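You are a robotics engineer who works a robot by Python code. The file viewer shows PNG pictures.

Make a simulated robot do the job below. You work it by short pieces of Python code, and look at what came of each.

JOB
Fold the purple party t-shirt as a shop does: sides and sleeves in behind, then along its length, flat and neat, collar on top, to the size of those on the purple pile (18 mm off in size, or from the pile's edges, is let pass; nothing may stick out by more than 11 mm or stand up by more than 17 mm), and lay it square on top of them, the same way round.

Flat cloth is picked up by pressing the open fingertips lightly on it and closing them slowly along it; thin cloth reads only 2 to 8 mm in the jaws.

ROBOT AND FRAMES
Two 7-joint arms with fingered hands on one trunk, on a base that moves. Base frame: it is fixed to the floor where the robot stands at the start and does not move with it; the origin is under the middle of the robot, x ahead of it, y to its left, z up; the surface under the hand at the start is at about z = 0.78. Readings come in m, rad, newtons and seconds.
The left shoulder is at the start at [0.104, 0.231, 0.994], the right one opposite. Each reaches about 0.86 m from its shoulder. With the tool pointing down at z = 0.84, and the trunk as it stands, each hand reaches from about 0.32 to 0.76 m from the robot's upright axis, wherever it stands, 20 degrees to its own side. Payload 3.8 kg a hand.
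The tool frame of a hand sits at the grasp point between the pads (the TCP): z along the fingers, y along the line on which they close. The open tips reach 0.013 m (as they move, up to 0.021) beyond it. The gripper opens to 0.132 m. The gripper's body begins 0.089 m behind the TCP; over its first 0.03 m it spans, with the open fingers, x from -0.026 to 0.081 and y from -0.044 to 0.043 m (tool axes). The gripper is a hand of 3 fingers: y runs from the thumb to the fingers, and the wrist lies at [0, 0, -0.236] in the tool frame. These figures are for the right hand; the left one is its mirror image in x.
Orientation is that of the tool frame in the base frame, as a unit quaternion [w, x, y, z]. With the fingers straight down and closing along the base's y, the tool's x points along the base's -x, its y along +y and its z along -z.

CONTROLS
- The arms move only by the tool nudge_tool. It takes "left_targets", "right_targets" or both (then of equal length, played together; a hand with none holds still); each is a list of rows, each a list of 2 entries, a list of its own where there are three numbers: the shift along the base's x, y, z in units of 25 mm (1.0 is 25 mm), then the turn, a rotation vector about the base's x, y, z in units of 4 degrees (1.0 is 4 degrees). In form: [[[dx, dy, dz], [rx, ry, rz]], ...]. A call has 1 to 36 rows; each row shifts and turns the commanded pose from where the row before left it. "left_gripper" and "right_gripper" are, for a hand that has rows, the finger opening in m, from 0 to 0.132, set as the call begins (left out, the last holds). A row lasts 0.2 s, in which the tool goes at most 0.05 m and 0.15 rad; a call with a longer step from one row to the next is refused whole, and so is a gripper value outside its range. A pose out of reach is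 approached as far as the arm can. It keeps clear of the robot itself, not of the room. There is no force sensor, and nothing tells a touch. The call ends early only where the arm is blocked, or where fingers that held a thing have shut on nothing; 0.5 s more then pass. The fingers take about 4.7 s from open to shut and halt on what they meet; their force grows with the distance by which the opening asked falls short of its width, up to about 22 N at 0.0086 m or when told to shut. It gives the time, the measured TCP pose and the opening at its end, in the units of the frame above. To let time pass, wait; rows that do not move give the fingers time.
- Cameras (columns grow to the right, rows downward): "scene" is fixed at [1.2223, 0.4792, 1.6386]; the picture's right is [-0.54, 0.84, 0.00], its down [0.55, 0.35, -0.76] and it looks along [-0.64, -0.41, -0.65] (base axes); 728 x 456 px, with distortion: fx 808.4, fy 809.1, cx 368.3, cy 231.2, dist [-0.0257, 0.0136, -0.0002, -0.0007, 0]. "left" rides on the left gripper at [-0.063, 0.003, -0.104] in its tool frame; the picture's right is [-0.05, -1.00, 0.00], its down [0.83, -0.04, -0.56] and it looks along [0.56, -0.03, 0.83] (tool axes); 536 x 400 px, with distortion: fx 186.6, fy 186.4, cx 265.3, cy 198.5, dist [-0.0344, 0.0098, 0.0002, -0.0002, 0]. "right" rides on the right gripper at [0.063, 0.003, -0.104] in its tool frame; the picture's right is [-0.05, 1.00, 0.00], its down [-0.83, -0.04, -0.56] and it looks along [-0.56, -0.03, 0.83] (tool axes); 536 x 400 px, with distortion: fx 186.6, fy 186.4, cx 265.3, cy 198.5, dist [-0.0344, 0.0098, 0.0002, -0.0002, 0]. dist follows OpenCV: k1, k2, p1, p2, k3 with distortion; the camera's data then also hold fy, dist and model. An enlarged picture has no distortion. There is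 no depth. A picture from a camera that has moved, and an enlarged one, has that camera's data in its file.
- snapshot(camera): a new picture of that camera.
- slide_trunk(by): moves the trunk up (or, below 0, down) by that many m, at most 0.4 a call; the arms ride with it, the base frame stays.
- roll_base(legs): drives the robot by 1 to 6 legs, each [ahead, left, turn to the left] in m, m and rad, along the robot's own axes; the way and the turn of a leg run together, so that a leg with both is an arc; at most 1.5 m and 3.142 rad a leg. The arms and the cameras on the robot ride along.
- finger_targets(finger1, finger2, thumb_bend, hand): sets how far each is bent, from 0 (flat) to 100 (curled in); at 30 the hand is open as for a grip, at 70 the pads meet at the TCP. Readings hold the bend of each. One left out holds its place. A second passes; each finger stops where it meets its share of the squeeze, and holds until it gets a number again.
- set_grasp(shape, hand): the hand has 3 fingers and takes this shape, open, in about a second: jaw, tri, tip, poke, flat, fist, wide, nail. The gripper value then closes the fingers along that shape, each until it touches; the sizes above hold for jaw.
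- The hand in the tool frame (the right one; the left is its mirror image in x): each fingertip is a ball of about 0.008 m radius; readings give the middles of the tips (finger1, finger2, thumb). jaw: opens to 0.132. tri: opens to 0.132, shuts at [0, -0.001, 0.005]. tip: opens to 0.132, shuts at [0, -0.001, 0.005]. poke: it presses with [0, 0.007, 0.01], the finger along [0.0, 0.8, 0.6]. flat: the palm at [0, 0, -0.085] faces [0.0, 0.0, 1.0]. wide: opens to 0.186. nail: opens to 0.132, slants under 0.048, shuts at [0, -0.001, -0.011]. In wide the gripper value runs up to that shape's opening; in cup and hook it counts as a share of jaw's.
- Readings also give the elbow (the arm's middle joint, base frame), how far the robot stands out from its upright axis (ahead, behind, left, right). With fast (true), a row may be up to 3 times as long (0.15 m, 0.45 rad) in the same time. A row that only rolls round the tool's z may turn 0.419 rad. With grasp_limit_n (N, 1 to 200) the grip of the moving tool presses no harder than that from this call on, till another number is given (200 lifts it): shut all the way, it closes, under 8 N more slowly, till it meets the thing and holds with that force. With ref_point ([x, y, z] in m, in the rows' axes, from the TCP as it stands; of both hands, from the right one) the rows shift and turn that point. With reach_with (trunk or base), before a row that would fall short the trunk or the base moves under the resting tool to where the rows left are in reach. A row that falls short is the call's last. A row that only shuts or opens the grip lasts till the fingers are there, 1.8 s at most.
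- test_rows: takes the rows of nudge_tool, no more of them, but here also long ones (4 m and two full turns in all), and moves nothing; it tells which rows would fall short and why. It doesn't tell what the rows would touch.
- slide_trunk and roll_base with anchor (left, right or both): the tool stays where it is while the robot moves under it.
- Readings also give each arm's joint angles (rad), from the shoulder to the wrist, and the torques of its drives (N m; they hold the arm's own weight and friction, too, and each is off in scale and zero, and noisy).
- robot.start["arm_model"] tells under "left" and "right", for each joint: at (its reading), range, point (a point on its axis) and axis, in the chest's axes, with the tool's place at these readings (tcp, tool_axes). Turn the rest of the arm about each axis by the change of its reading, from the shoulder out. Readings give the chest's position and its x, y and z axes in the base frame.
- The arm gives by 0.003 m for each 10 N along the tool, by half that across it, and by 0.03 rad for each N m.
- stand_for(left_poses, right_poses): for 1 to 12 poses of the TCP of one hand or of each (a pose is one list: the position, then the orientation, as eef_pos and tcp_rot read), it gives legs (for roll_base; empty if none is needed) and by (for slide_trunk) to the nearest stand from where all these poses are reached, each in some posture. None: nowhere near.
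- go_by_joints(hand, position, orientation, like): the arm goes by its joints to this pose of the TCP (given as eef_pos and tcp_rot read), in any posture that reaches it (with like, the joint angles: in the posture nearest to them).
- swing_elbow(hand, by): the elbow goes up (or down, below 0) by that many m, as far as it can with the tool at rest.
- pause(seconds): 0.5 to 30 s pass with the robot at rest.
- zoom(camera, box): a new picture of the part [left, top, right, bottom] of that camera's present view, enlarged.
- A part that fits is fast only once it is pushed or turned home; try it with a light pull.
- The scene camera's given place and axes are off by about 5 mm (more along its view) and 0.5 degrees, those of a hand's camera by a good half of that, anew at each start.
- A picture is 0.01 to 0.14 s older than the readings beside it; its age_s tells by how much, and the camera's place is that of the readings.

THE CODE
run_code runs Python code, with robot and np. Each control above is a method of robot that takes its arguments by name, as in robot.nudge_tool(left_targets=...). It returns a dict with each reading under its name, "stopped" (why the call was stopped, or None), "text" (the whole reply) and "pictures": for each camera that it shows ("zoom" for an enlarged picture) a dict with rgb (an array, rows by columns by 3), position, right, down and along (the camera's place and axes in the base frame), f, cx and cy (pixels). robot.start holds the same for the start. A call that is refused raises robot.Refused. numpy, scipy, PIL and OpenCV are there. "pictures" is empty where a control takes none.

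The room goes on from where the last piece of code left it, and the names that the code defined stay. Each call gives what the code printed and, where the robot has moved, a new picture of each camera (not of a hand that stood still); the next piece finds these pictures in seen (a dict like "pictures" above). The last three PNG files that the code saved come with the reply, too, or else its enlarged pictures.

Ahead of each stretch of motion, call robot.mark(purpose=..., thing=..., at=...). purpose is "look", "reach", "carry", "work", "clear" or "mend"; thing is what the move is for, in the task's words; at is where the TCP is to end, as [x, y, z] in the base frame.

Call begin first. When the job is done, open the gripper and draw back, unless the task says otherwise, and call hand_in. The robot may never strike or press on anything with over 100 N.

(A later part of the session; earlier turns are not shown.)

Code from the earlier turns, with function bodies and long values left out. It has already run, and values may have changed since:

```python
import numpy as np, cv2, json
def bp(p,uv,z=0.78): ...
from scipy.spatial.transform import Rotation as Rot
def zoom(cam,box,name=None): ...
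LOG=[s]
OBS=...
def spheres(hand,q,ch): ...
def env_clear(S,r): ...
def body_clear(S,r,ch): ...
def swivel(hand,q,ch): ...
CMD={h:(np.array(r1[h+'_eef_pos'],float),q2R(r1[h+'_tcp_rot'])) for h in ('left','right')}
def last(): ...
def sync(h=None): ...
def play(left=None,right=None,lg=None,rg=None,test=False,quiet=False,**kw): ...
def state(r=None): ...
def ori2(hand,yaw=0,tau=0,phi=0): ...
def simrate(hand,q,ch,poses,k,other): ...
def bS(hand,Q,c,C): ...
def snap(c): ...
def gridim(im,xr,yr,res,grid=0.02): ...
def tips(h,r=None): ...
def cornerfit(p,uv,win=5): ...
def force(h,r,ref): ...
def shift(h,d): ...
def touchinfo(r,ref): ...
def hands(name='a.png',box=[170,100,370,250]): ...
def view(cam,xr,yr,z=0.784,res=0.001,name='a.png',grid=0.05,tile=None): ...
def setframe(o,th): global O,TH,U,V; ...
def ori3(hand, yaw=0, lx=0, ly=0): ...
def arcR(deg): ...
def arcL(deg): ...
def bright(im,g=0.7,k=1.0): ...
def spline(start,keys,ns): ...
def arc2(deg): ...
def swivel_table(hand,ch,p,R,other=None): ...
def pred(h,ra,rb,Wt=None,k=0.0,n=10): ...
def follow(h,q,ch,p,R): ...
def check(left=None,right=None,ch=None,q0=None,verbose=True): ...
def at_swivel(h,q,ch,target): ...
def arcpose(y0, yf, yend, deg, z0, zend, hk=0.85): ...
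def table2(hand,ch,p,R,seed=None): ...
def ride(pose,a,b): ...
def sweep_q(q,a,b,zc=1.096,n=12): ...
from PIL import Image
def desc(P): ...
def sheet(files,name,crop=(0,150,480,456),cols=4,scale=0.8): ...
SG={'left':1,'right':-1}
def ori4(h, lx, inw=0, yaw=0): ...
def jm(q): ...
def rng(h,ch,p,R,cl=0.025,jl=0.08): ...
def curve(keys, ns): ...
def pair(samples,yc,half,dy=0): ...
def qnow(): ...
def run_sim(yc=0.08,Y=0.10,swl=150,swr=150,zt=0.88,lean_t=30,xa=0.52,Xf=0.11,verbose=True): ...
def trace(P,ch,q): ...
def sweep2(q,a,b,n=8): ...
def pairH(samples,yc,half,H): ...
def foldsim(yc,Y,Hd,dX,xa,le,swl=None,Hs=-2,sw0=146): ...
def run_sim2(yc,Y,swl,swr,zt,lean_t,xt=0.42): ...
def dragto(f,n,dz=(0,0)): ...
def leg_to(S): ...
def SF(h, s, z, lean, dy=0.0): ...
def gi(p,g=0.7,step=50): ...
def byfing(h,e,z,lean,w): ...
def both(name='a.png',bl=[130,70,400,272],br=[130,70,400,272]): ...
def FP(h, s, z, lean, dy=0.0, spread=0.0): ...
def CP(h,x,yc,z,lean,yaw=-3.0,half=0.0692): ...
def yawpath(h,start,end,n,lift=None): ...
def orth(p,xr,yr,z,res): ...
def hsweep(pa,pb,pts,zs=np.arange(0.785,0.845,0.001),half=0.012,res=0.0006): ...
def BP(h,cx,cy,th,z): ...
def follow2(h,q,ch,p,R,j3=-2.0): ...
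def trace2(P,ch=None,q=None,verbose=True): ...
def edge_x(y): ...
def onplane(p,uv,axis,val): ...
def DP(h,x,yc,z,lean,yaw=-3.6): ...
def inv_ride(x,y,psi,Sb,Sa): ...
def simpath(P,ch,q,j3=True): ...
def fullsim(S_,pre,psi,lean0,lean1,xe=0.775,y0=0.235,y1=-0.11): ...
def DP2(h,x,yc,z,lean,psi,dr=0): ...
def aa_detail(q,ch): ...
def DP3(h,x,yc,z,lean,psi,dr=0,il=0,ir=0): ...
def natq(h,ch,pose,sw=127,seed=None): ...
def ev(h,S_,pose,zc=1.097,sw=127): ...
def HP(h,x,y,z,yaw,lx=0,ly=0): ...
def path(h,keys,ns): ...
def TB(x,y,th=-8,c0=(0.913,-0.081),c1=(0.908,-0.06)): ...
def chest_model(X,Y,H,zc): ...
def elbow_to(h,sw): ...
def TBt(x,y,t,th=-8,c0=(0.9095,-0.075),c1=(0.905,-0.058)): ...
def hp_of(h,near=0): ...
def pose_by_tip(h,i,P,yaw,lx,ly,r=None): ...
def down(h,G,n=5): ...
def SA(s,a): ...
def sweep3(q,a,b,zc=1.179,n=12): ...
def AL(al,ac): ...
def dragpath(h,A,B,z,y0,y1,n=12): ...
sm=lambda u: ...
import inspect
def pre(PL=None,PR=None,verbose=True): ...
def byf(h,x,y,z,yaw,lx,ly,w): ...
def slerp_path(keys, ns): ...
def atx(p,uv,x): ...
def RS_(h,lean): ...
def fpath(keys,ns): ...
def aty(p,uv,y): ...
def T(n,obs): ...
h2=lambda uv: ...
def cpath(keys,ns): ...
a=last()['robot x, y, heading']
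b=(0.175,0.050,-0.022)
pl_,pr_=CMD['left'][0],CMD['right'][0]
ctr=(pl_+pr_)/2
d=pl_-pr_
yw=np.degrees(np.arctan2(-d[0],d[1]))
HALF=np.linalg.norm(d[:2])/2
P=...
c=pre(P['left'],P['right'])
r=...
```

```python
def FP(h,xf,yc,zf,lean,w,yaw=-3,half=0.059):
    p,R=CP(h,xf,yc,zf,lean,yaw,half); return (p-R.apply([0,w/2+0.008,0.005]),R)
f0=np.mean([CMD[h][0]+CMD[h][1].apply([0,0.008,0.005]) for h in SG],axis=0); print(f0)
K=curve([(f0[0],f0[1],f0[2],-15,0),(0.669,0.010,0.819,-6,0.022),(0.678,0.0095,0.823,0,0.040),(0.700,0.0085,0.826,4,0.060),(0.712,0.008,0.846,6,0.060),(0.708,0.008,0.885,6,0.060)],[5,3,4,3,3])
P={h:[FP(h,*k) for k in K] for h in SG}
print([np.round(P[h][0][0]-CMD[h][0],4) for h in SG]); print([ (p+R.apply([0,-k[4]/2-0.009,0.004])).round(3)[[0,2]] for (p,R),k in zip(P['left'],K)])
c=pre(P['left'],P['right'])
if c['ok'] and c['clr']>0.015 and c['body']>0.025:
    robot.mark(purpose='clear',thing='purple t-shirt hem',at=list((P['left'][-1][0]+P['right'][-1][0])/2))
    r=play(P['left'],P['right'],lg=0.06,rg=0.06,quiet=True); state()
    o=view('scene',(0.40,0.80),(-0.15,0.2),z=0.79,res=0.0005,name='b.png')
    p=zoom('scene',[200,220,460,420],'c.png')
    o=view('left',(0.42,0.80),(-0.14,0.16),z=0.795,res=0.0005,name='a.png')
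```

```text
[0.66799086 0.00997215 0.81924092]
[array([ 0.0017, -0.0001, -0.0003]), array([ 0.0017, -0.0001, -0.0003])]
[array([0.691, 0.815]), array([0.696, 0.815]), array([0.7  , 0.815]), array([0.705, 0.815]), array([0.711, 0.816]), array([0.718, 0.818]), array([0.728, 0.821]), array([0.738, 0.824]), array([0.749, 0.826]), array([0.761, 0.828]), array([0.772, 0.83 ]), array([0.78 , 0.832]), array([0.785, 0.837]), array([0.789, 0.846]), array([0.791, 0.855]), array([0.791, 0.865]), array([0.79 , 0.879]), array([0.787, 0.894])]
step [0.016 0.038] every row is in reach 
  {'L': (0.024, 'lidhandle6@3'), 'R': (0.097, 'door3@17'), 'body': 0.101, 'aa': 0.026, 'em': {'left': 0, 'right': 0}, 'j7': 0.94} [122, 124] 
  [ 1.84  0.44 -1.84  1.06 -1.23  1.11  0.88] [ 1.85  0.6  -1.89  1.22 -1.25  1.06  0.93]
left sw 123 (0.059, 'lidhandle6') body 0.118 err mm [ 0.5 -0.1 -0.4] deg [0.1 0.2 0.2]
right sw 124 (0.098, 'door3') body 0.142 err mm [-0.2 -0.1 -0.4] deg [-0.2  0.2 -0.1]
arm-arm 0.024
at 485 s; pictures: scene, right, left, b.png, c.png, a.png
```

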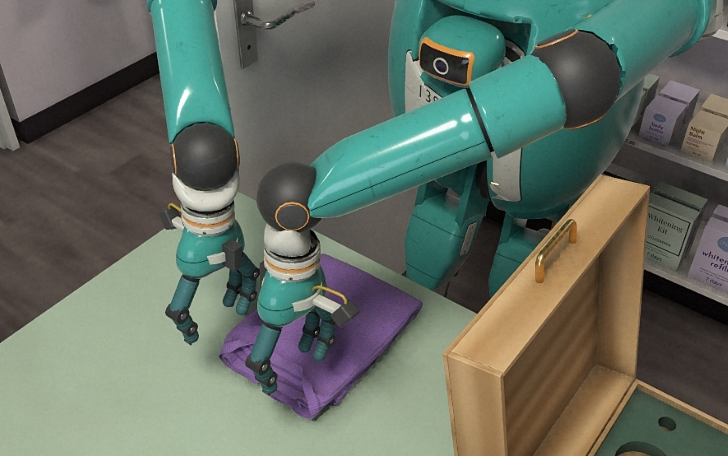

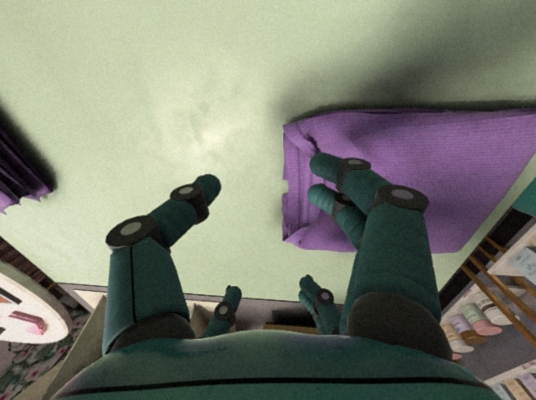

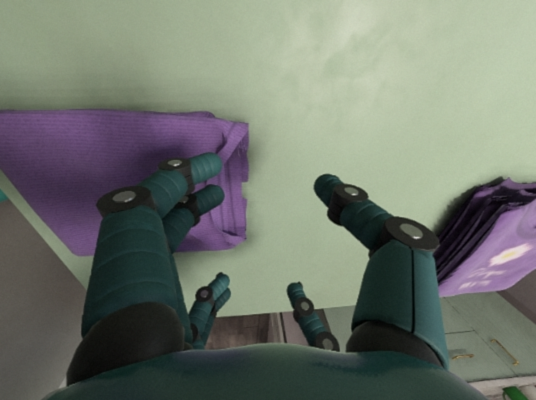

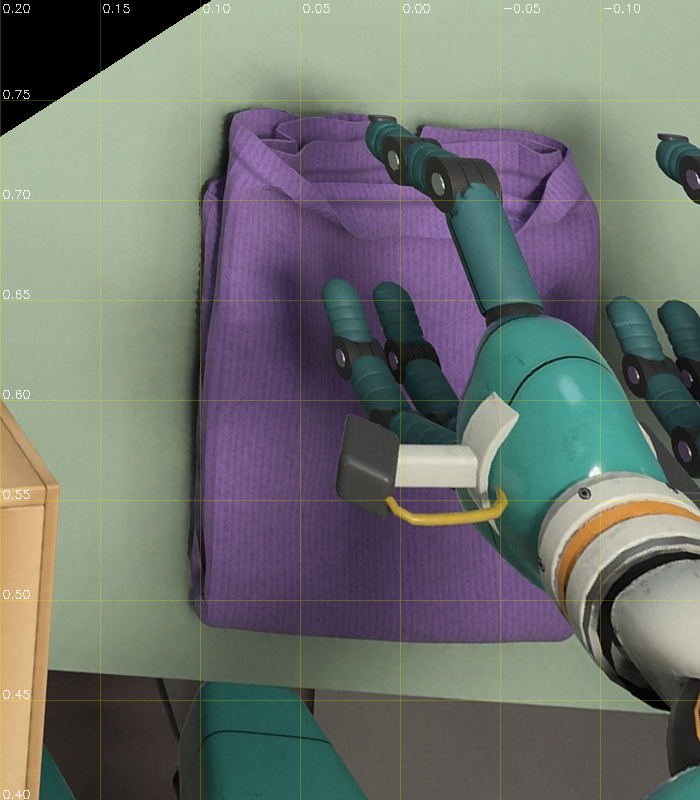

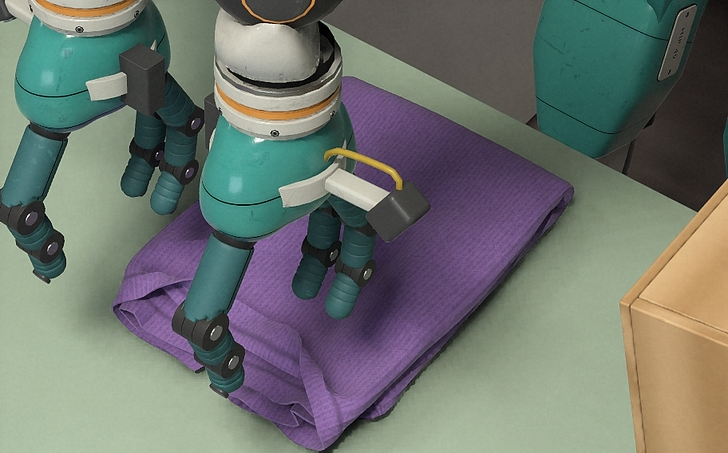

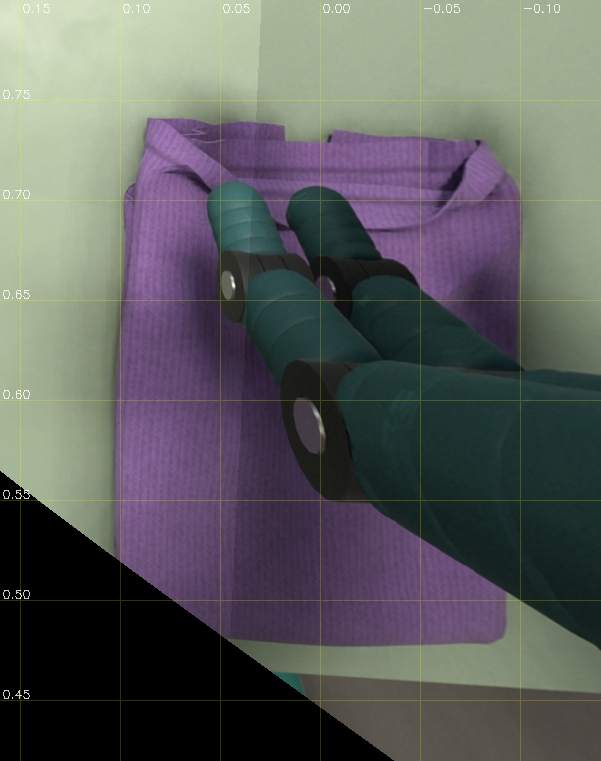

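```python
pl=zoom('left',[170,100,290,260]); pr=zoom('right',[250,100,370,260]); ps=zoom('scene',[215,315,345,425])
for p,n in ((pl,'a.png'),(pr,'b.png'),(ps,'c.png')):
    im=np.clip((p['rgb']/255.*1.2)**0.75*255,0,255).astype(np.uint8); im=Image.fromarray(im); im.resize((im.width*2,im.height*2),Image.LANCZOS).save(n)
print(pl['position'],pr['position'],last()['left_opening'],last()['right_opening'],tips('left'),tips('right'))
```

```text
[0.738  0.1278 0.9967] [ 0.7244 -0.1141  0.9975] 0.0598 0.059 [[0.71207844 0.07810165 0.88388474]
 [0.7116035  0.05519623 0.88459621]
 [0.78791622 0.06292142 0.89287816]] [[ 0.7043319  -0.06321808  0.88342037]
 [ 0.70499763 -0.03831571  0.88408264]
 [ 0.7816388  -0.0550458   0.89365112]]
at 485 s; pictures: a.png, b.png, c.png
```

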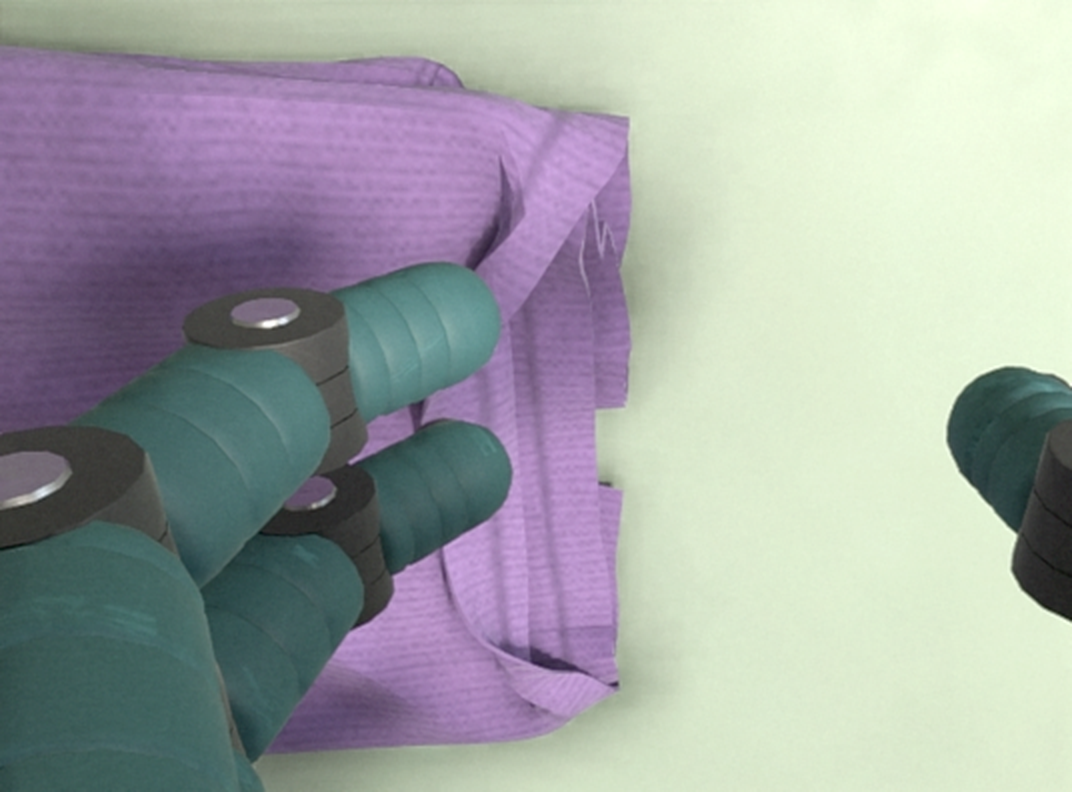

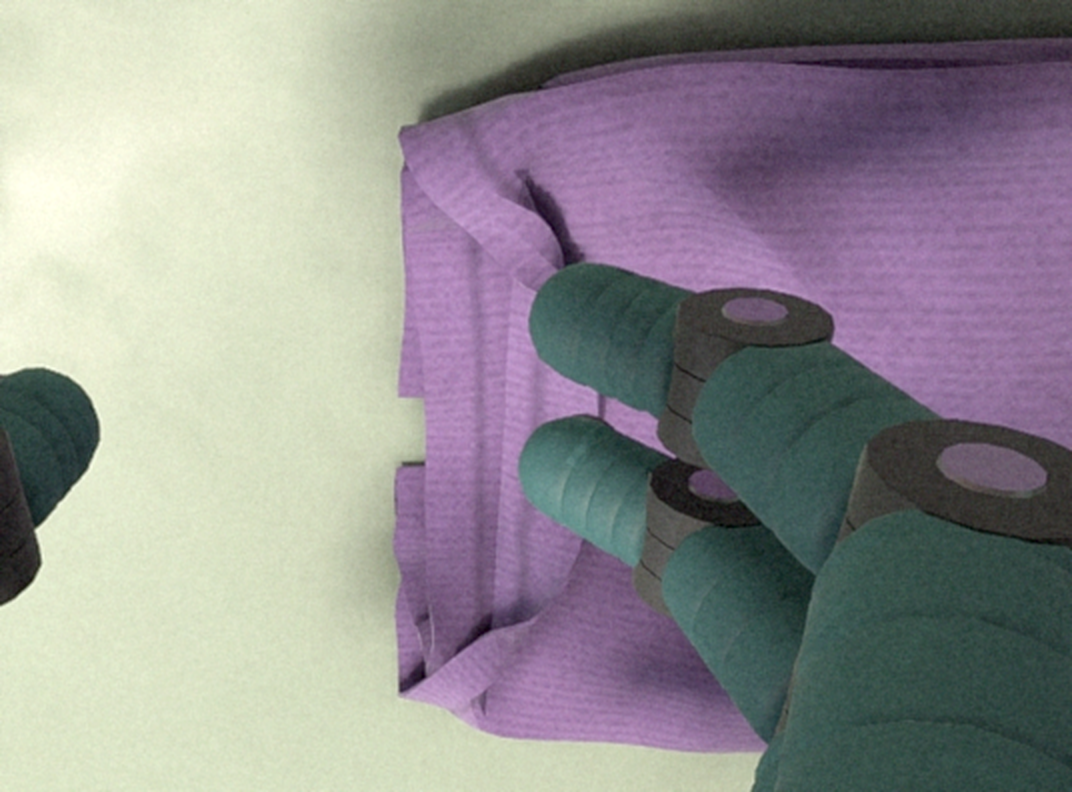

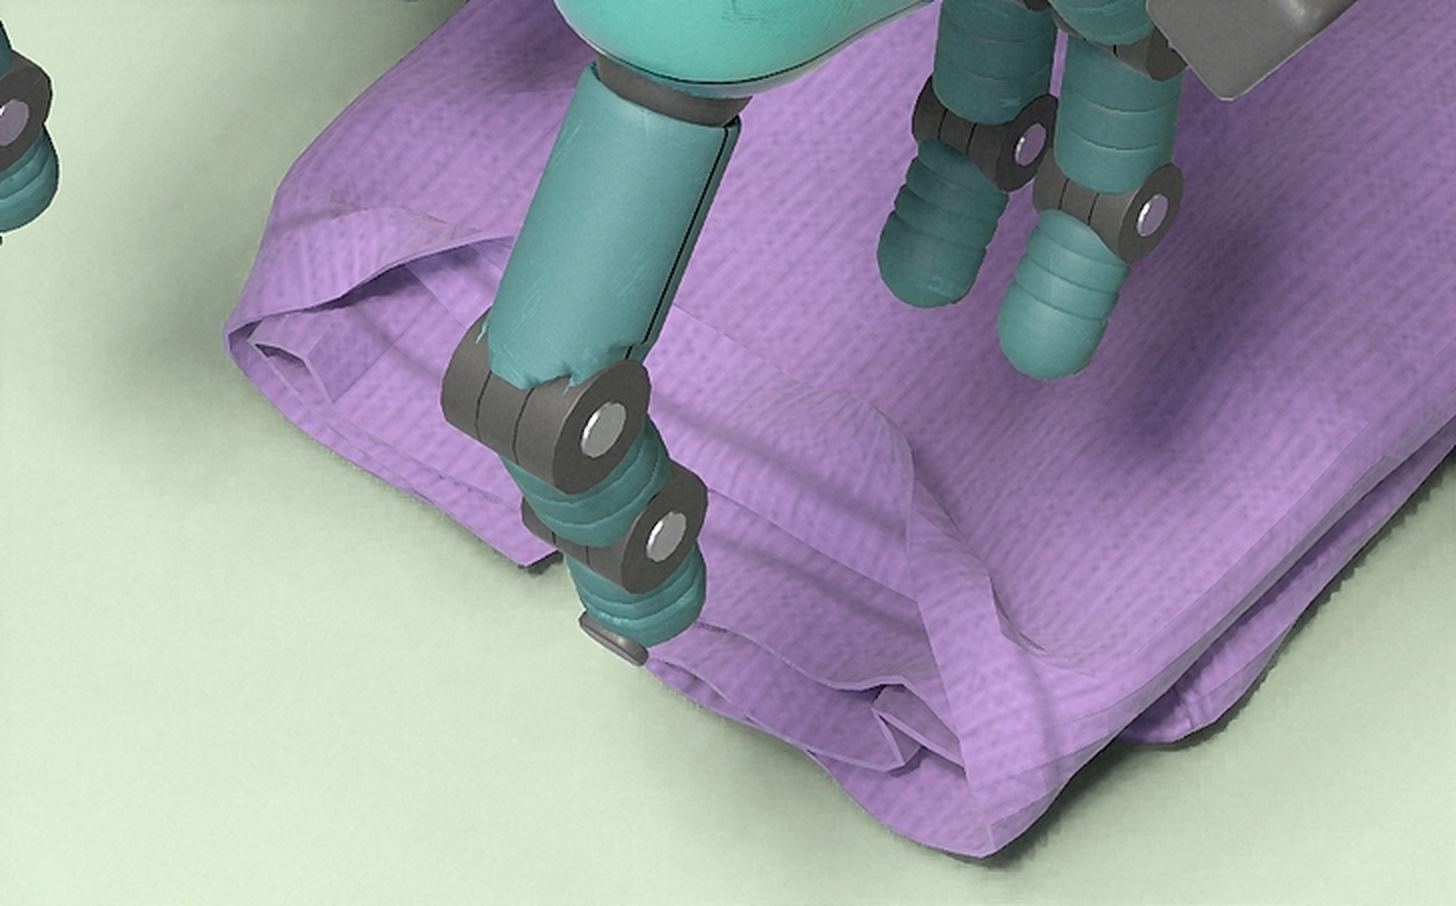

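```python
pr2=dict(pr); pr2['position']=np.array(pr['position'])-[0,0.0105,0]
T('+y corner',[(pl,h2((628,118))),(pr2,h2((400,692))),(ps,h2((990,855)))])
T('-y corner',[(pl,h2((618,688))),(pr2,h2((400,128))),(ps,h2((225,328)))])
T('R flap seam',[(pl,h2((626,407))),(pr2,h2((397,466)))])
T('L flap seam',[(pl,h2((622,491))),(pr2,h2((398,396))),(ps,h2((524,567)))])
T('+y twist',[(pr2,h2((533,620))),(ps,h2((912,455)))])
T('+y dimple',[(pl,h2((500,157))),(pr2,h2((482,705))),(ps,h2((1003,630)))])
T('-y dimple',[(pl,h2((520,695))),(pr2,h2((524,170)))])
T('+y shoulder',[(pl,h2((432,60))),(ps,h2((1190,738)))])
for z in (0.80,0.805,0.81):
    print(z,'edge',bp(pl,[h2((420,405)),h2((445,560))],z).round(3).tolist(),bp(pr2,[h2((600,400)),h2((582,545))],z).round(3).tolist(),bp(ps,[h2((700,320)),h2((860,395))],z).round(3).tolist())
    print(z,'fold',bp(pl,[h2((515,340)),h2((528,600))],z).round(3).tolist(),bp(pr2,[h2((510,300)),h2((497,600))],z).round(3).tolist(),bp(ps,[h2((700,480)),h2((915,595))],z).round(3).tolist())
import glob,os
print(sorted(glob.glob('*.png'),key=os.path.getmtime)[:5], [f for f in glob.glob('*.png') if not f[0].isdigit()], os.getcwd())
```

```text
+y corner [0.742  0.0861 0.7942] [0.0006, 0.0017, 0.0022] e 0.2916
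-y corner [ 0.7303 -0.0808  0.7958] [0.0004, 0.0014, 0.0013] e 0.2904
R flap seam [0.7376 0.0109 0.7826] [0.0001, 0.0001] e 0.2919
L flap seam [ 0.7356 -0.0133  0.7867] [0.0004, 0.0004, 0.0001] e 0.2914
+y twist [0.7021 0.0402 0.8149] [0.001, 0.001] e 0.2545
+y dimple [0.717  0.0766 0.8104] [0.006, 0.001, 0.0061] e 0.2672
-y dimple [ 0.7041 -0.0725  0.8031] [0.0023, 0.0023] e 0.2637
+y shoulder [0.7017 0.0947 0.7822] [0.0013, 0.0013] e 0.2507
0.8 edge [[0.689, 0.024, 0.8], [0.687, -0.023, 0.8]] [[0.687, -0.017, 0.8], [0.689, 0.027, 0.8]] [[0.688, -0.014, 0.8], [0.686, 0.018, 0.8]]
0.8 fold [[0.713, 0.039, 0.8], [0.707, -0.039, 0.8]] [[0.709, -0.043, 0.8], [0.711, 0.045, 0.8]] [[0.714, 0.007, 0.8], [0.714, 0.05, 0.8]]
0.805 edge [[0.69, 0.026, 0.805], [0.689, -0.019, 0.805]] [[0.688, -0.019, 0.805], [0.69, 0.023, 0.805]] [[0.691, -0.011, 0.805], [0.689, 0.021, 0.805]]
0.805 fold [[0.714, 0.042, 0.805], [0.708, -0.035, 0.805]] [[0.709, -0.045, 0.805], [0.712, 0.041, 0.805]] [[0.717, 0.01, 0.805], [0.717, 0.052, 0.805]]
0.81 edge [[0.691, 0.029, 0.81], [0.69, -0.016, 0.81]] [[0.689, -0.022, 0.81], [0.691, 0.019, 0.81]] [[0.694, -0.008, 0.81], [0.693, 0.023, 0.81]]
0.81 fold [[0.714, 0.044, 0.81], [0.709, -0.03, 0.81]] [[0.709, -0.048, 0.81], [0.712, 0.037, 0.81]] [[0.72, 0.013, 0.81], [0.72, 0.055, 0.81]]
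['scene_now.png', 'old.png', 'c0.png', 'b0.png', 'z2.png'] ['a.png', 'c0.png', 'c.png', 'old.png', 'z1.png', 'scene_now.png', 'b0.png', 'z2.png', 'b.png'] /workdir/runs/start0
at 485 s; pictures: none, as the robot has not moved
```

```python
def F1(h,xf,yf,zf,lean,w,yaw=-3):
    R=ori4(h,lean,0,yaw); return (np.array([xf,yf,zf])-R.apply([0,w/2+0.008,0.005]),R)
w=0.06; f0=CMD['left'][0]+CMD['left'][1].apply([0,w/2+0.008,0.005]); print(f0)
K=curve([(f0[0],f0[1],f0[2],6,w),(0.690,0.035,0.872,10,w),(0.672,0.002,0.835,15,w),(0.674,0.002,0.8105,15,w)],[4,4,4])
PL=[F1('left',*k) for k in K]
R0=hp_of('right',-90); print(np.round(R0,3))
PR=path('right',[R0,(0.70,-0.135,0.89,-93,6,8),(0.685,-0.16,0.875,-93,6,20)],[6,6])
c=pre(PL,PR)
if c['ok'] and c['clr']>0.015 and c['body']>0.025 and c['aa']>0.015:
    robot.mark(purpose='mend',thing='purple t-shirt hem (turned back)',at=list(PL[-1][0]))
    r=play(PL,PR,quiet=True); state()
    pl=zoom('left',[150,100,290,260]); pr=zoom('right',[200,0,400,200]); ps=zoom('scene',[215,315,345,425])
    for p,n in ((pl,'a.png'),(pr,'b.png'),(ps,'c.png')):
        im=np.clip((p['rgb']/255.*1.2)**0.75*255,0,255).astype(np.uint8); im=Image.fromarray(im); im.resize((im.width*2,im.height*2),Image.LANCZOS).save(n)
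```

```text
[0.71108782 0.06691914 0.885     ]
[  0.742  -0.053   0.894 -93.      5.992  -0.314]
step [0.02  0.039] every row is in reach 
  {'L': (0.063, 'lidhandle7@0'), 'R': (-0.013, 'door4@11'), 'body': 0.096, 'aa': 0.038, 'em': {'left': 0, 'right': 0}, 'j7': 0.94} [129, 118] 
  [ 1.85  0.28 -1.99  1.22 -1.46  0.86  1.3 ] [ 1.65  1.11 -1.81  1.59 -1.13  0.78  0.62]
at 485 s; pictures: scene
```

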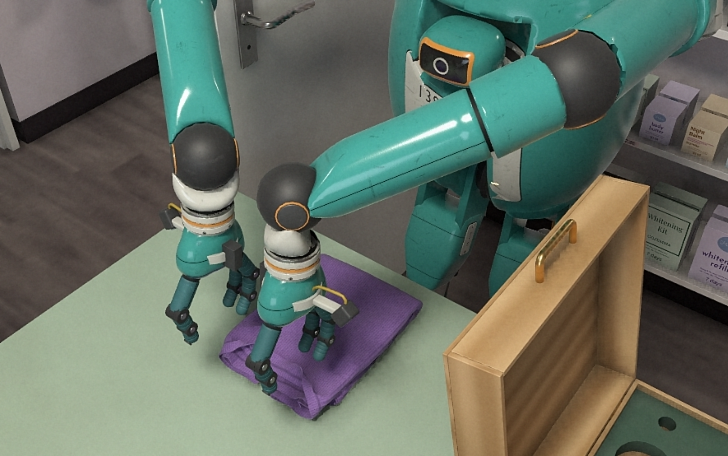

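```python
def ORI(psi,lean,o): return Rot.from_euler('z',psi,degrees=True)*Rot.from_euler('y',-lean,degrees=True)*Rot.from_euler('x',o,degrees=True)*ori2('right',90)
print({k:(np.round(v[0],3),np.round(v[2],3)) for k,v in OBS.items()})
def ev2(h,S_,pose,zc,sw,seeds=([2.0,0.6,-2.0,1.8,-1.5,1.0,0.01],[1.8,0.5,-2.1,2.1,-2.5,1.3,-0.6],[1.8,0.5,-2.0,1.0,-1.5,0.8,-1.5])):
    ch=chest_model(S_[0],S_[1],np.radians(S_[2]),zc)
    for s in seeds:
        q=natq(h,ch,pose,sw,seed=np.array(s))
        if q is not None:
            S=spheres(h,q,ch); c=env_clear(*S); return '%.3f%s b%.2f sw%d %s'%(c[0],c[1],body_clear(*S,ch),swivel(h,q,ch),q.round(2))
    return 'X'
print('GRIP')
for S_ in [(0.02,0.055,-1),(0.02,0.055,15),(0.02,0.055,30),(0.02,0.09,20)]:
    for lean,o in [(50,0),(50,15),(50,30),(40,30),(30,30)]:
        print(S_,lean,o,ev2('right',S_,(np.array([0.44,0.02,0.785]),ORI(-3,lean,o)),1.179,130))
print('PILE')
for zc in (1.179,1.097,1.0):
  for S_ in [(0.31,-0.02,30),(0.31,-0.02,42)]:
    for n,p,lean in [('hang',(1.18,-0.02,1.085),0),('mid',(1.18,-0.13,0.98),-15),('end',(1.18,-0.222,0.862),-35),('out',(1.18,-0.27,0.87),-35)]:
        print(zc,S_,n,ev2('right',S_,(np.array(p),ORI(-91.5,lean,30)),zc,125))
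```

```text
{'lid': (array([0.639, 0.347, 0.958]), array([0.165, 0.03 , 0.145])), 'lidhandle': (array([0.638, 0.321, 1.116]), array([0.06 , 0.008, 0.022])), 'case': (array([0.65, 0.55, 0.6 ]), array([0.17 , 0.19 , 0.235])), 'unit': (array([1.1 , 0.55, 0.7 ]), array([0.23, 0.26, 0.45])), 'door': (array([-0.06 , -0.378,  1.   ]), array([0.402, 0.023, 1.   ])), 'lever': (array([ 0.22 , -0.325,  1.023]), array([0.072, 0.042, 0.013])), 'table': (array([ 0.875, -0.035,  0.76 ]), array([0.437, 0.32 , 0.02 ])), 'pile': (array([ 1.18 , -0.115,  0.806]), array([0.095, 0.12 , 0.027])), 'shelf': (array([-0.48,  0.7 ,  1.  ]), array([0.15, 0.6 , 1.  ]))}
GRIP
(0.02, 0.055, -1) 50 0 0.063table16 b0.07 sw131 [ 1.76  0.21 -2.23  1.94 -2.63  1.42 -0.48]
(0.02, 0.055, -1) 50 15 X
(0.02, 0.055, -1) 50 30 X
(0.02, 0.055, -1) 40 30 -0.031door6 b0.12 sw44 [ 0.41  0.57 -0.78  2.04 -2.85  0.97 -2.21]
(0.02, 0.055, -1) 30 30 -0.043door6 b0.16 sw103 [ 1.29  0.85 -1.73  2.02 -2.86  0.7  -1.15]
(0.02, 0.055, 15) 50 0 0.063table16 b0.07 sw130 [ 1.68  0.39 -2.28  2.11 -2.61  1.59 -0.31]
(0.02, 0.055, 15) 50 15 X
(0.02, 0.055, 15) 50 30 X
(0.02, 0.055, 15) 40 30 X
(0.02, 0.055, 15) 30 30 -0.075door6 b0.15 sw79 [ 0.58  1.04 -1.05  2.22 -2.85  0.93 -1.52]
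(0.02, 0.055, 30) 50 0 0.063table16 b0.06 sw130 [ 1.59  0.54 -2.34  2.25 -2.59  1.72 -0.11]
(0.02, 0.055, 30) 50 15 X
(0.02, 0.055, 30) 50 30 X
(0.02, 0.055, 30) 40 30 X
(0.02, 0.055, 30) 30 30 -0.061lever4 b0.14 sw52 [-0.14  0.74 -0.31  2.35 -2.84  1.07 -2.  ]
(0.02, 0.09, 20) 50 0 0.063table16 b0.07 sw130 [ 1.6   0.54 -2.33  2.23 -2.72  1.68 -0.26]
(0.02, 0.09, 20) 50 15 X
(0.02, 0.09, 20) 50 30 X
(0.02, 0.09, 20) 40 30 0.013door6 b0.09 sw31 [-0.17  0.45 -0.22  2.28 -2.85  0.99 -2.5 ]
(0.02, 0.09, 20) 30 30 -0.070door6 b0.16 sw82 [ 0.28  1.14 -0.79  2.29 -2.85  0.87 -1.59]
PILE
1.179 (0.31, -0.02, 30) hang X
1.179 (0.31, -0.02, 30) mid 0.114door0 b0.19 sw124 [ 1.63  1.05 -1.89  0.57 -0.92  0.8  -1.21]
1.179 (0.31, -0.02, 30) end X
1.179 (0.31, -0.02, 30) out X
1.179 (0.31, -0.02, 42) hang 0.163door0 b0.20 sw125 [ 1.89  1.12 -2.03  0.67 -1.26  1.09 -0.9 ]
1.179 (0.31, -0.02, 42) mid 0.163door0 b0.22 sw125 [ 1.63  1.49 -1.94  0.99 -1.07  0.68 -1.02]
1.179 (0.31, -0.02, 42) end 0.064pile16 b0.21 sw126 [ 0.88  1.38 -1.36  0.57 -0.19  0.71 -1.9 ]
1.179 (0.31, -0.02, 42) out 0.095pile16 b0.20 sw125 [ 0.85  1.27 -1.31  0.21 -0.17  0.96 -1.99]
1.097 (0.31, -0.02, 30) hang 0.163lever0 b0.17 sw125 [ 2.33  0.92 -2.06  0.46 -1.17  1.26 -1.04]
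1.097 (0.31, -0.02, 30) mid 0.163lever0 b0.21 sw125 [ 2.31  1.39 -2.21  1.02 -1.01  0.8  -1.02]
1.097 (0.31, -0.02, 30) end 0.064pile16 b0.22 sw125 [ 1.6   1.53 -1.71  0.88 -0.33  0.66 -1.7 ]
1.097 (0.31, -0.02, 30) out 0.095pile16 b0.22 sw125 [ 1.52  1.54 -1.63  0.74 -0.27  0.79 -1.8 ]
1.097 (0.31, -0.02, 42) hang 0.207lever0 b0.21 sw125 [ 2.6   1.33 -2.39  0.93 -1.23  1.17 -0.86]
1.097 (0.31, -0.02, 42) mid 0.189pile16 b0.22 sw115 [ 2.62  1.77 -2.47  1.21 -1.22  0.83 -0.94]
1.097 (0.31, -0.02, 42) end 0.064pile16 b0.22 sw126 [ 0.51  1.78 -0.68  1.   -0.3   0.64 -1.73]
1.097 (0.31, -0.02, 42) out 0.095pile16 b0.22 sw125 [ 0.36  1.75 -0.53  0.85 -0.25  0.78 -1.83]
1.0 (0.31, -0.02, 30) hang X
1.0 (0.31, -0.02, 30) mid 0.163table0 b0.21 sw123 [ 2.83  1.41 -2.5   1.   -0.93  0.97 -1.06]
1.0 (0.31, -0.02, 30) end 0.064pile16 b0.22 sw125 [ 2.47  1.7  -2.39  1.03 -0.36  0.73 -1.59]
1.0 (0.31, -0.02, 30) out 0.095pile16 b0.22 sw124 [ 2.37  1.73 -2.29  0.89 -0.32  0.85 -1.69]
1.0 (0.31, -0.02, 42) hang 0.165table0 b0.20 sw125 [ 2.94  1.26 -2.54  0.72 -1.12  1.35 -1.03]
1.0 (0.31, -0.02, 42) mid 0.165table0 b0.22 sw90 [ 2.95  1.88 -2.21  1.17 -1.48  1.23 -0.94]
1.0 (0.31, -0.02, 42) end 0.064pile16 b0.22 sw124 [ 1.58  2.06 -1.56  1.12 -0.34  0.76 -1.64]
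1.0 (0.31, -0.02, 42) out 0.095pile16 b0.22 sw123 [ 1.82  2.06 -1.8   0.96 -0.31  0.89 -1.74]
at 485 s; pictures: none, as the robot has not moved
```

```python
print(robot.start.keys()); print(robot.start['text'][:1500])
for r in LOG[::12]:
    print(r.get('t'),r.get('robot x, y, heading'),r.get('stands out'),r.get('chest position'))
ps=zoom('scene',[380,100,620,330],'c.png')
print(len(glob.glob('*.png')), glob.glob('/workdir/*'), glob.glob('/workdir/runs/*'))
```

```text
dict_keys(['stopped', 'text', 't', 'left_eef_pos', 'left_tcp_rot', 'left_opening', 'left_shape', 'left_bend', 'left_fingertips', 'left_joint angles', 'left_joint torques', 'left_elbow', 'right_eef_pos', 'right_tcp_rot', 'right_opening', 'right_shape', 'right_bend', 'right_fingertips', 'right_joint angles', 'right_joint torques', 'right_elbow', 'trunk travel left (down, up)', 'robot x, y, heading', 'stands out', 'chest position', 'chest axes', 'pictures', 'arm_model'])
t: 0.0
left_eef_pos: [0.4603, 0.2115, 0.9811]
left_tcp_rot: [0.001, 0.004, 1.0, 0.0]
left_opening: 0.1319
left_shape: jaw
left_bend: [30.0, 30.0, 30.0]
left_fingertips: [[-0.0126, 0.0738, 0.0045], [0.0118, 0.0735, 0.0043], [-0.0004, -0.0748, 0.0042]]
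left_joint angles: [2.684, 1.403, -1.536, 1.848, -1.031, 1.775, -0.534]
left_joint torques: [10.46, -1.36, 5.44, -3.73, -0.07, 0.02, 0.05]
left_elbow: [0.2929, 0.4481, 1.1421]
right_eef_pos: [0.5271, -0.1828, 1.0656]
right_tcp_rot: [-0.001, -0.004, 1.0, 0.0]
right_opening: 0.1319
right_shape: jaw
right_bend: [30.0, 30.0, 30.0]
right_fingertips: [[0.0121, 0.0743, 0.0046], [-0.0118, 0.0737, 0.005], [0.0002, -0.075, 0.0046]]
right_joint angles: [2.916, -0.127, 1.805, 1.321, 1.117, 2.009, 0.897]
right_joint torques: [15.22, 5.77, -4.07, -1.11, 0.01, 0.05, -0.04]
right_elbow: [0.3029, -0.041, 1.1641]
trunk travel left (down, up): [-0.276, 0.206]
robot x, y, heading: [-0.0015, 0.0001, -0.002]
stands out: [0.58, 0.29, 0.52, 0.31]
chest position: [0.059, -0.0001, 0.9792]
chest axes: [[0.8299, 0.0, -0.5579], [0.0, 1.0, 0.0], [0.5579, 0.0, 0.8299]]
0.0 [-0.0015, 0.0001, -0.002] [0.58, 0.29, 0.52, 0.31] [0.059, -0.0001, 0.9792]
27.1 [0.3213, -0.0202, -0.026] [0.66, 0.28, 0.32, 0.57] [0.357, -0.0195, 1.0963]
49.2 [0.3213, -0.0203, -0.026] [0.66, 0.28, 0.31, 0.59] [0.3572, -0.0198, 1.096]
77.5 [0.3213, -0.0203, -0.026] [0.67, 0.28, 0.32, 0.52] [0.3576, -0.0199, 1.0964]
112.3 [0.3213, -0.0203, -0.026] [0.77, 0.28, 0.3, 0.43] [0.3575, -0.0198, 1.0962]
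143.2 [0.3213, -0.0203, -0.026] [0.72, 0.28, 0.3, 0.61] [0.3574, -0.0197, 1.096]
162.2 [0.3213, -0.0202, -0.026] [0.7, 0.28, 0.31, 0.43] [0.3571, -0.02, 1.0969]
175.1 [0.1943, 0.0234, -0.028] [0.71, 0.28, 0.32, 0.36] [0.2293, 0.025, 1.0957]
204.1 [0.0005, 0.0557, -0.015] [0.55, 0.28, 0.37, 0.41] [0.0352, 0.0558, 1.0973]
233.9 [0.1534, 0.0311, -0.018] [0.65, 0.28, 0.3, 0.34] [0.1876, 0.0292, 1.0965]
282.9 [0.3213, -0.0001, -0.099] [0.64, 0.28, 0.31, 0.45] [0.3516, -0.0031, 1.0957]
312.2 [0.3213, -0.0002, -0.099] [0.54, 0.28, 0.42, 0.38] [0.3044, 0.0014, 1.1791]
350.4 [0.2889, -0.0094, 0.184] [0.56, 0.28, 0.45, 0.32] [0.2793, -0.0104, 1.1792]
380.6 [0.2889, -0.0095, 0.184] [0.62, 0.28, 0.32, 0.34] [0.279, -0.0109, 1.1789]
409.7 [0.215, 0.0066, 0.12] [0.59, 0.28, 0.38, 0.37] [0.2044, 0.0052, 1.1787]
437.4 [0.0188, 0.0563, -0.022] [0.6, 0.28, 0.3, 0.38] [0.0074, 0.0531, 1.1789]
461.3 [0.0186, 0.0563, -0.022] [0.45, 0.28, 0.3, 0.33] [0.0065, 0.0536, 1.1789]
9 ['/workdir/pics', '/workdir/runs'] ['/workdir/runs/start0']
at 485 s; pictures: c.png
```

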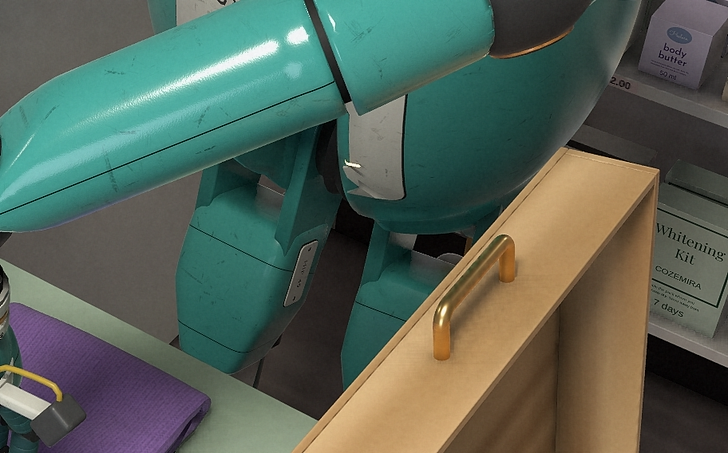

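```python
def rec(t):
    return min([r for r in LOG if r.get('pictures') and 'left' in r['pictures']],key=lambda r:abs(r['t']-t))
r1=rec(431); r2=rec(473); r3=rec(414)
print(r1['t'],r2['t'],r3['t'],r1['pictures'].keys(),r1['robot x, y, heading'],r2['robot x, y, heading'])
def crop(p,box,s,name):
    im=np.clip((p['rgb'][box[1]:box[3],box[0]:box[2]]/255.*1.2)**0.75*255,0,255).astype(np.uint8); Image.fromarray(im).resize(((box[2]-box[0])*s,(box[3]-box[1])*s),Image.LANCZOS).save(name)
r4=rec(434); print(r4['t'],r4['pictures']['left']['position'])
crop(r4['pictures']['left'],(150,150,390,350),4,'a.png')
crop(r4['pictures']['scene'],(350,120,590,320),4,'b.png')
r5=rec(437.4); print(r5['t'],r5['pictures']['left']['position'],r5['robot x, y, heading'])
crop(r5['pictures']['left'],(150,100,390,350),4,'c.png')
```

```text
0.0 0.0 0.0 dict_keys(['scene', 'right', 'left']) [-0.0015, 0.0001, -0.002] [-0.0015, 0.0001, -0.002]
0.0 [0.5228 0.2142 1.0852]
0.0 [0.5228 0.2142 1.0852] [-0.0015, 0.0001, -0.002]
at 485 s; pictures: a.png, b.png, c.png
```

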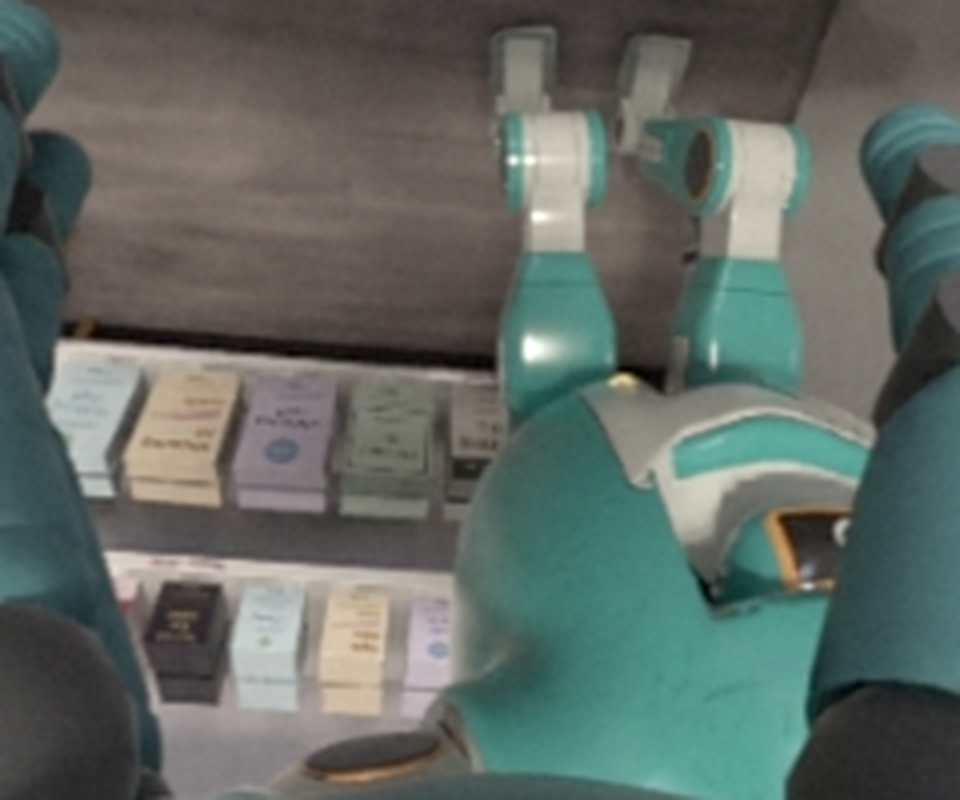

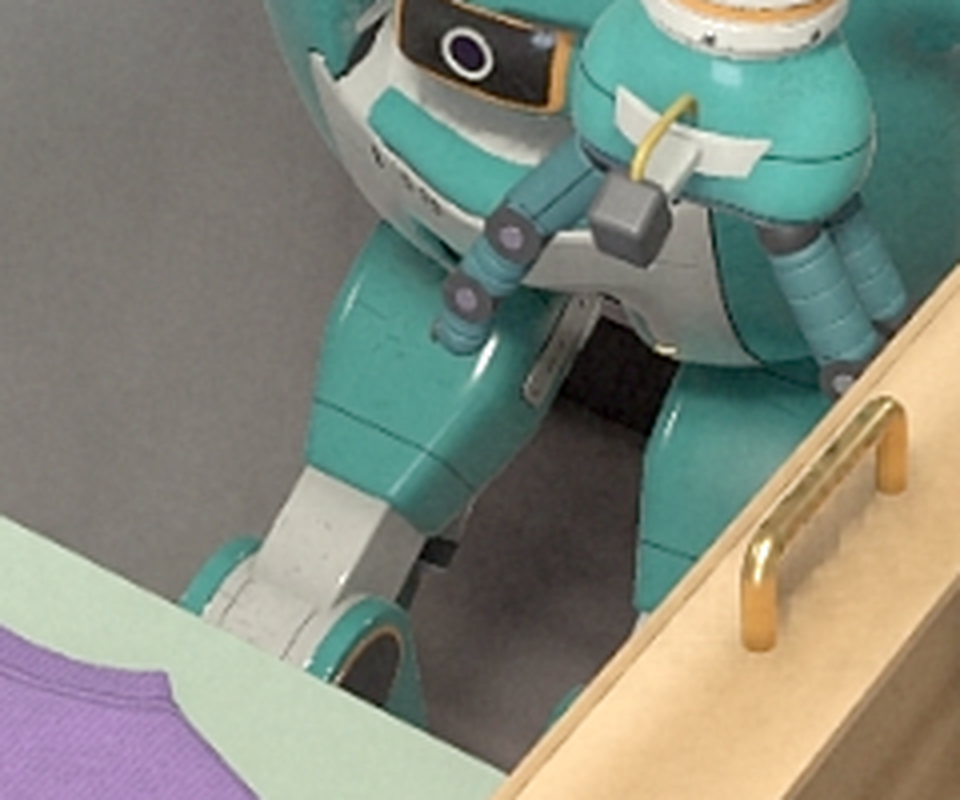

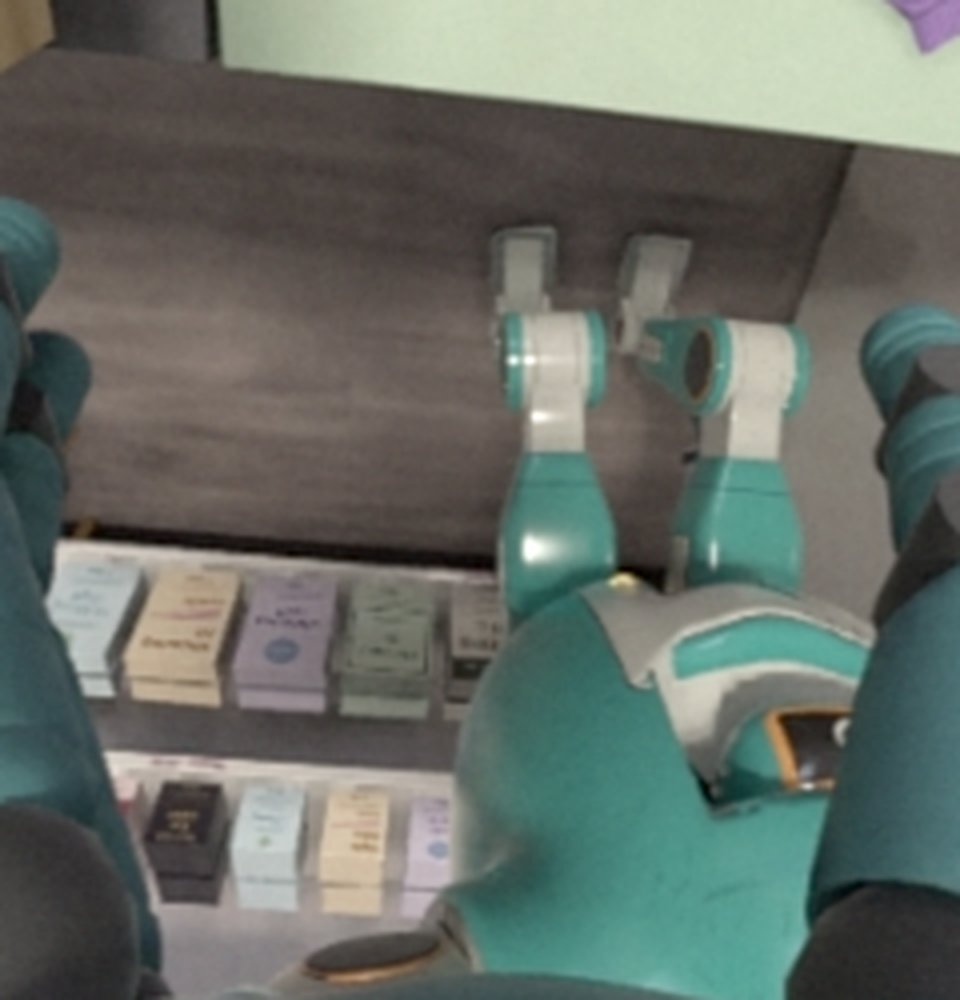

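```python
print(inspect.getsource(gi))
fs=sorted(glob.glob('/workdir/pics/**/*.png',recursive=True),key=os.path.getmtime); print(len(fs),fs[-3:])
im=Image.open(fs[-2]); print(im.info)
```

```text
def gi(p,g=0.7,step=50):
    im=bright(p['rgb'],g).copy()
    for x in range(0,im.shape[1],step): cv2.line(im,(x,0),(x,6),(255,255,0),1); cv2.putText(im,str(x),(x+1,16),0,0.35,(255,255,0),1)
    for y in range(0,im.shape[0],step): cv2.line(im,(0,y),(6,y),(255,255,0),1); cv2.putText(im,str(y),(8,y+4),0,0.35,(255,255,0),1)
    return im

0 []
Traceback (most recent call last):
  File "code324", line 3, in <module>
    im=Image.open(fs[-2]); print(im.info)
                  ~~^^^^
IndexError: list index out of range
at 485 s; pictures: none, as the robot has not moved
```

```python
print([(r['t'],list(r['pictures'].keys())) for r in LOG if r.get('pictures')][-10:])
sl=snap('left'); sr=snap('right'); ss=snap('scene')
print(bp(sl,[(0,200),(0,300)],0.75))
Image.fromarray(gi(sl)).resize((1072,800)).save('a.png'); Image.fromarray(gi(sr)).resize((1072,800)).save('b.png')
t=robot.stand_for(right_poses=[list(np.r_[p,ORI(-91.5,l,30).as_quat()[[3,0,1,2]]]) for p,l in [((1.18,-0.02,1.085),0),((1.18,-0.222,0.862),-35)]]); print(t['text'])
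```

```text
[(0.0, ['scene', 'right', 'left'])]
[[ 0.39025296 -0.01631507  0.75      ]
 [ 0.22148528 -0.25167174  0.75      ]]
legs: [[0.6, -0.525, 0.0], [0.0, 0.0, 1.047]]
by: -0.1
at 485 s; pictures: scene, a.png, b.png
```

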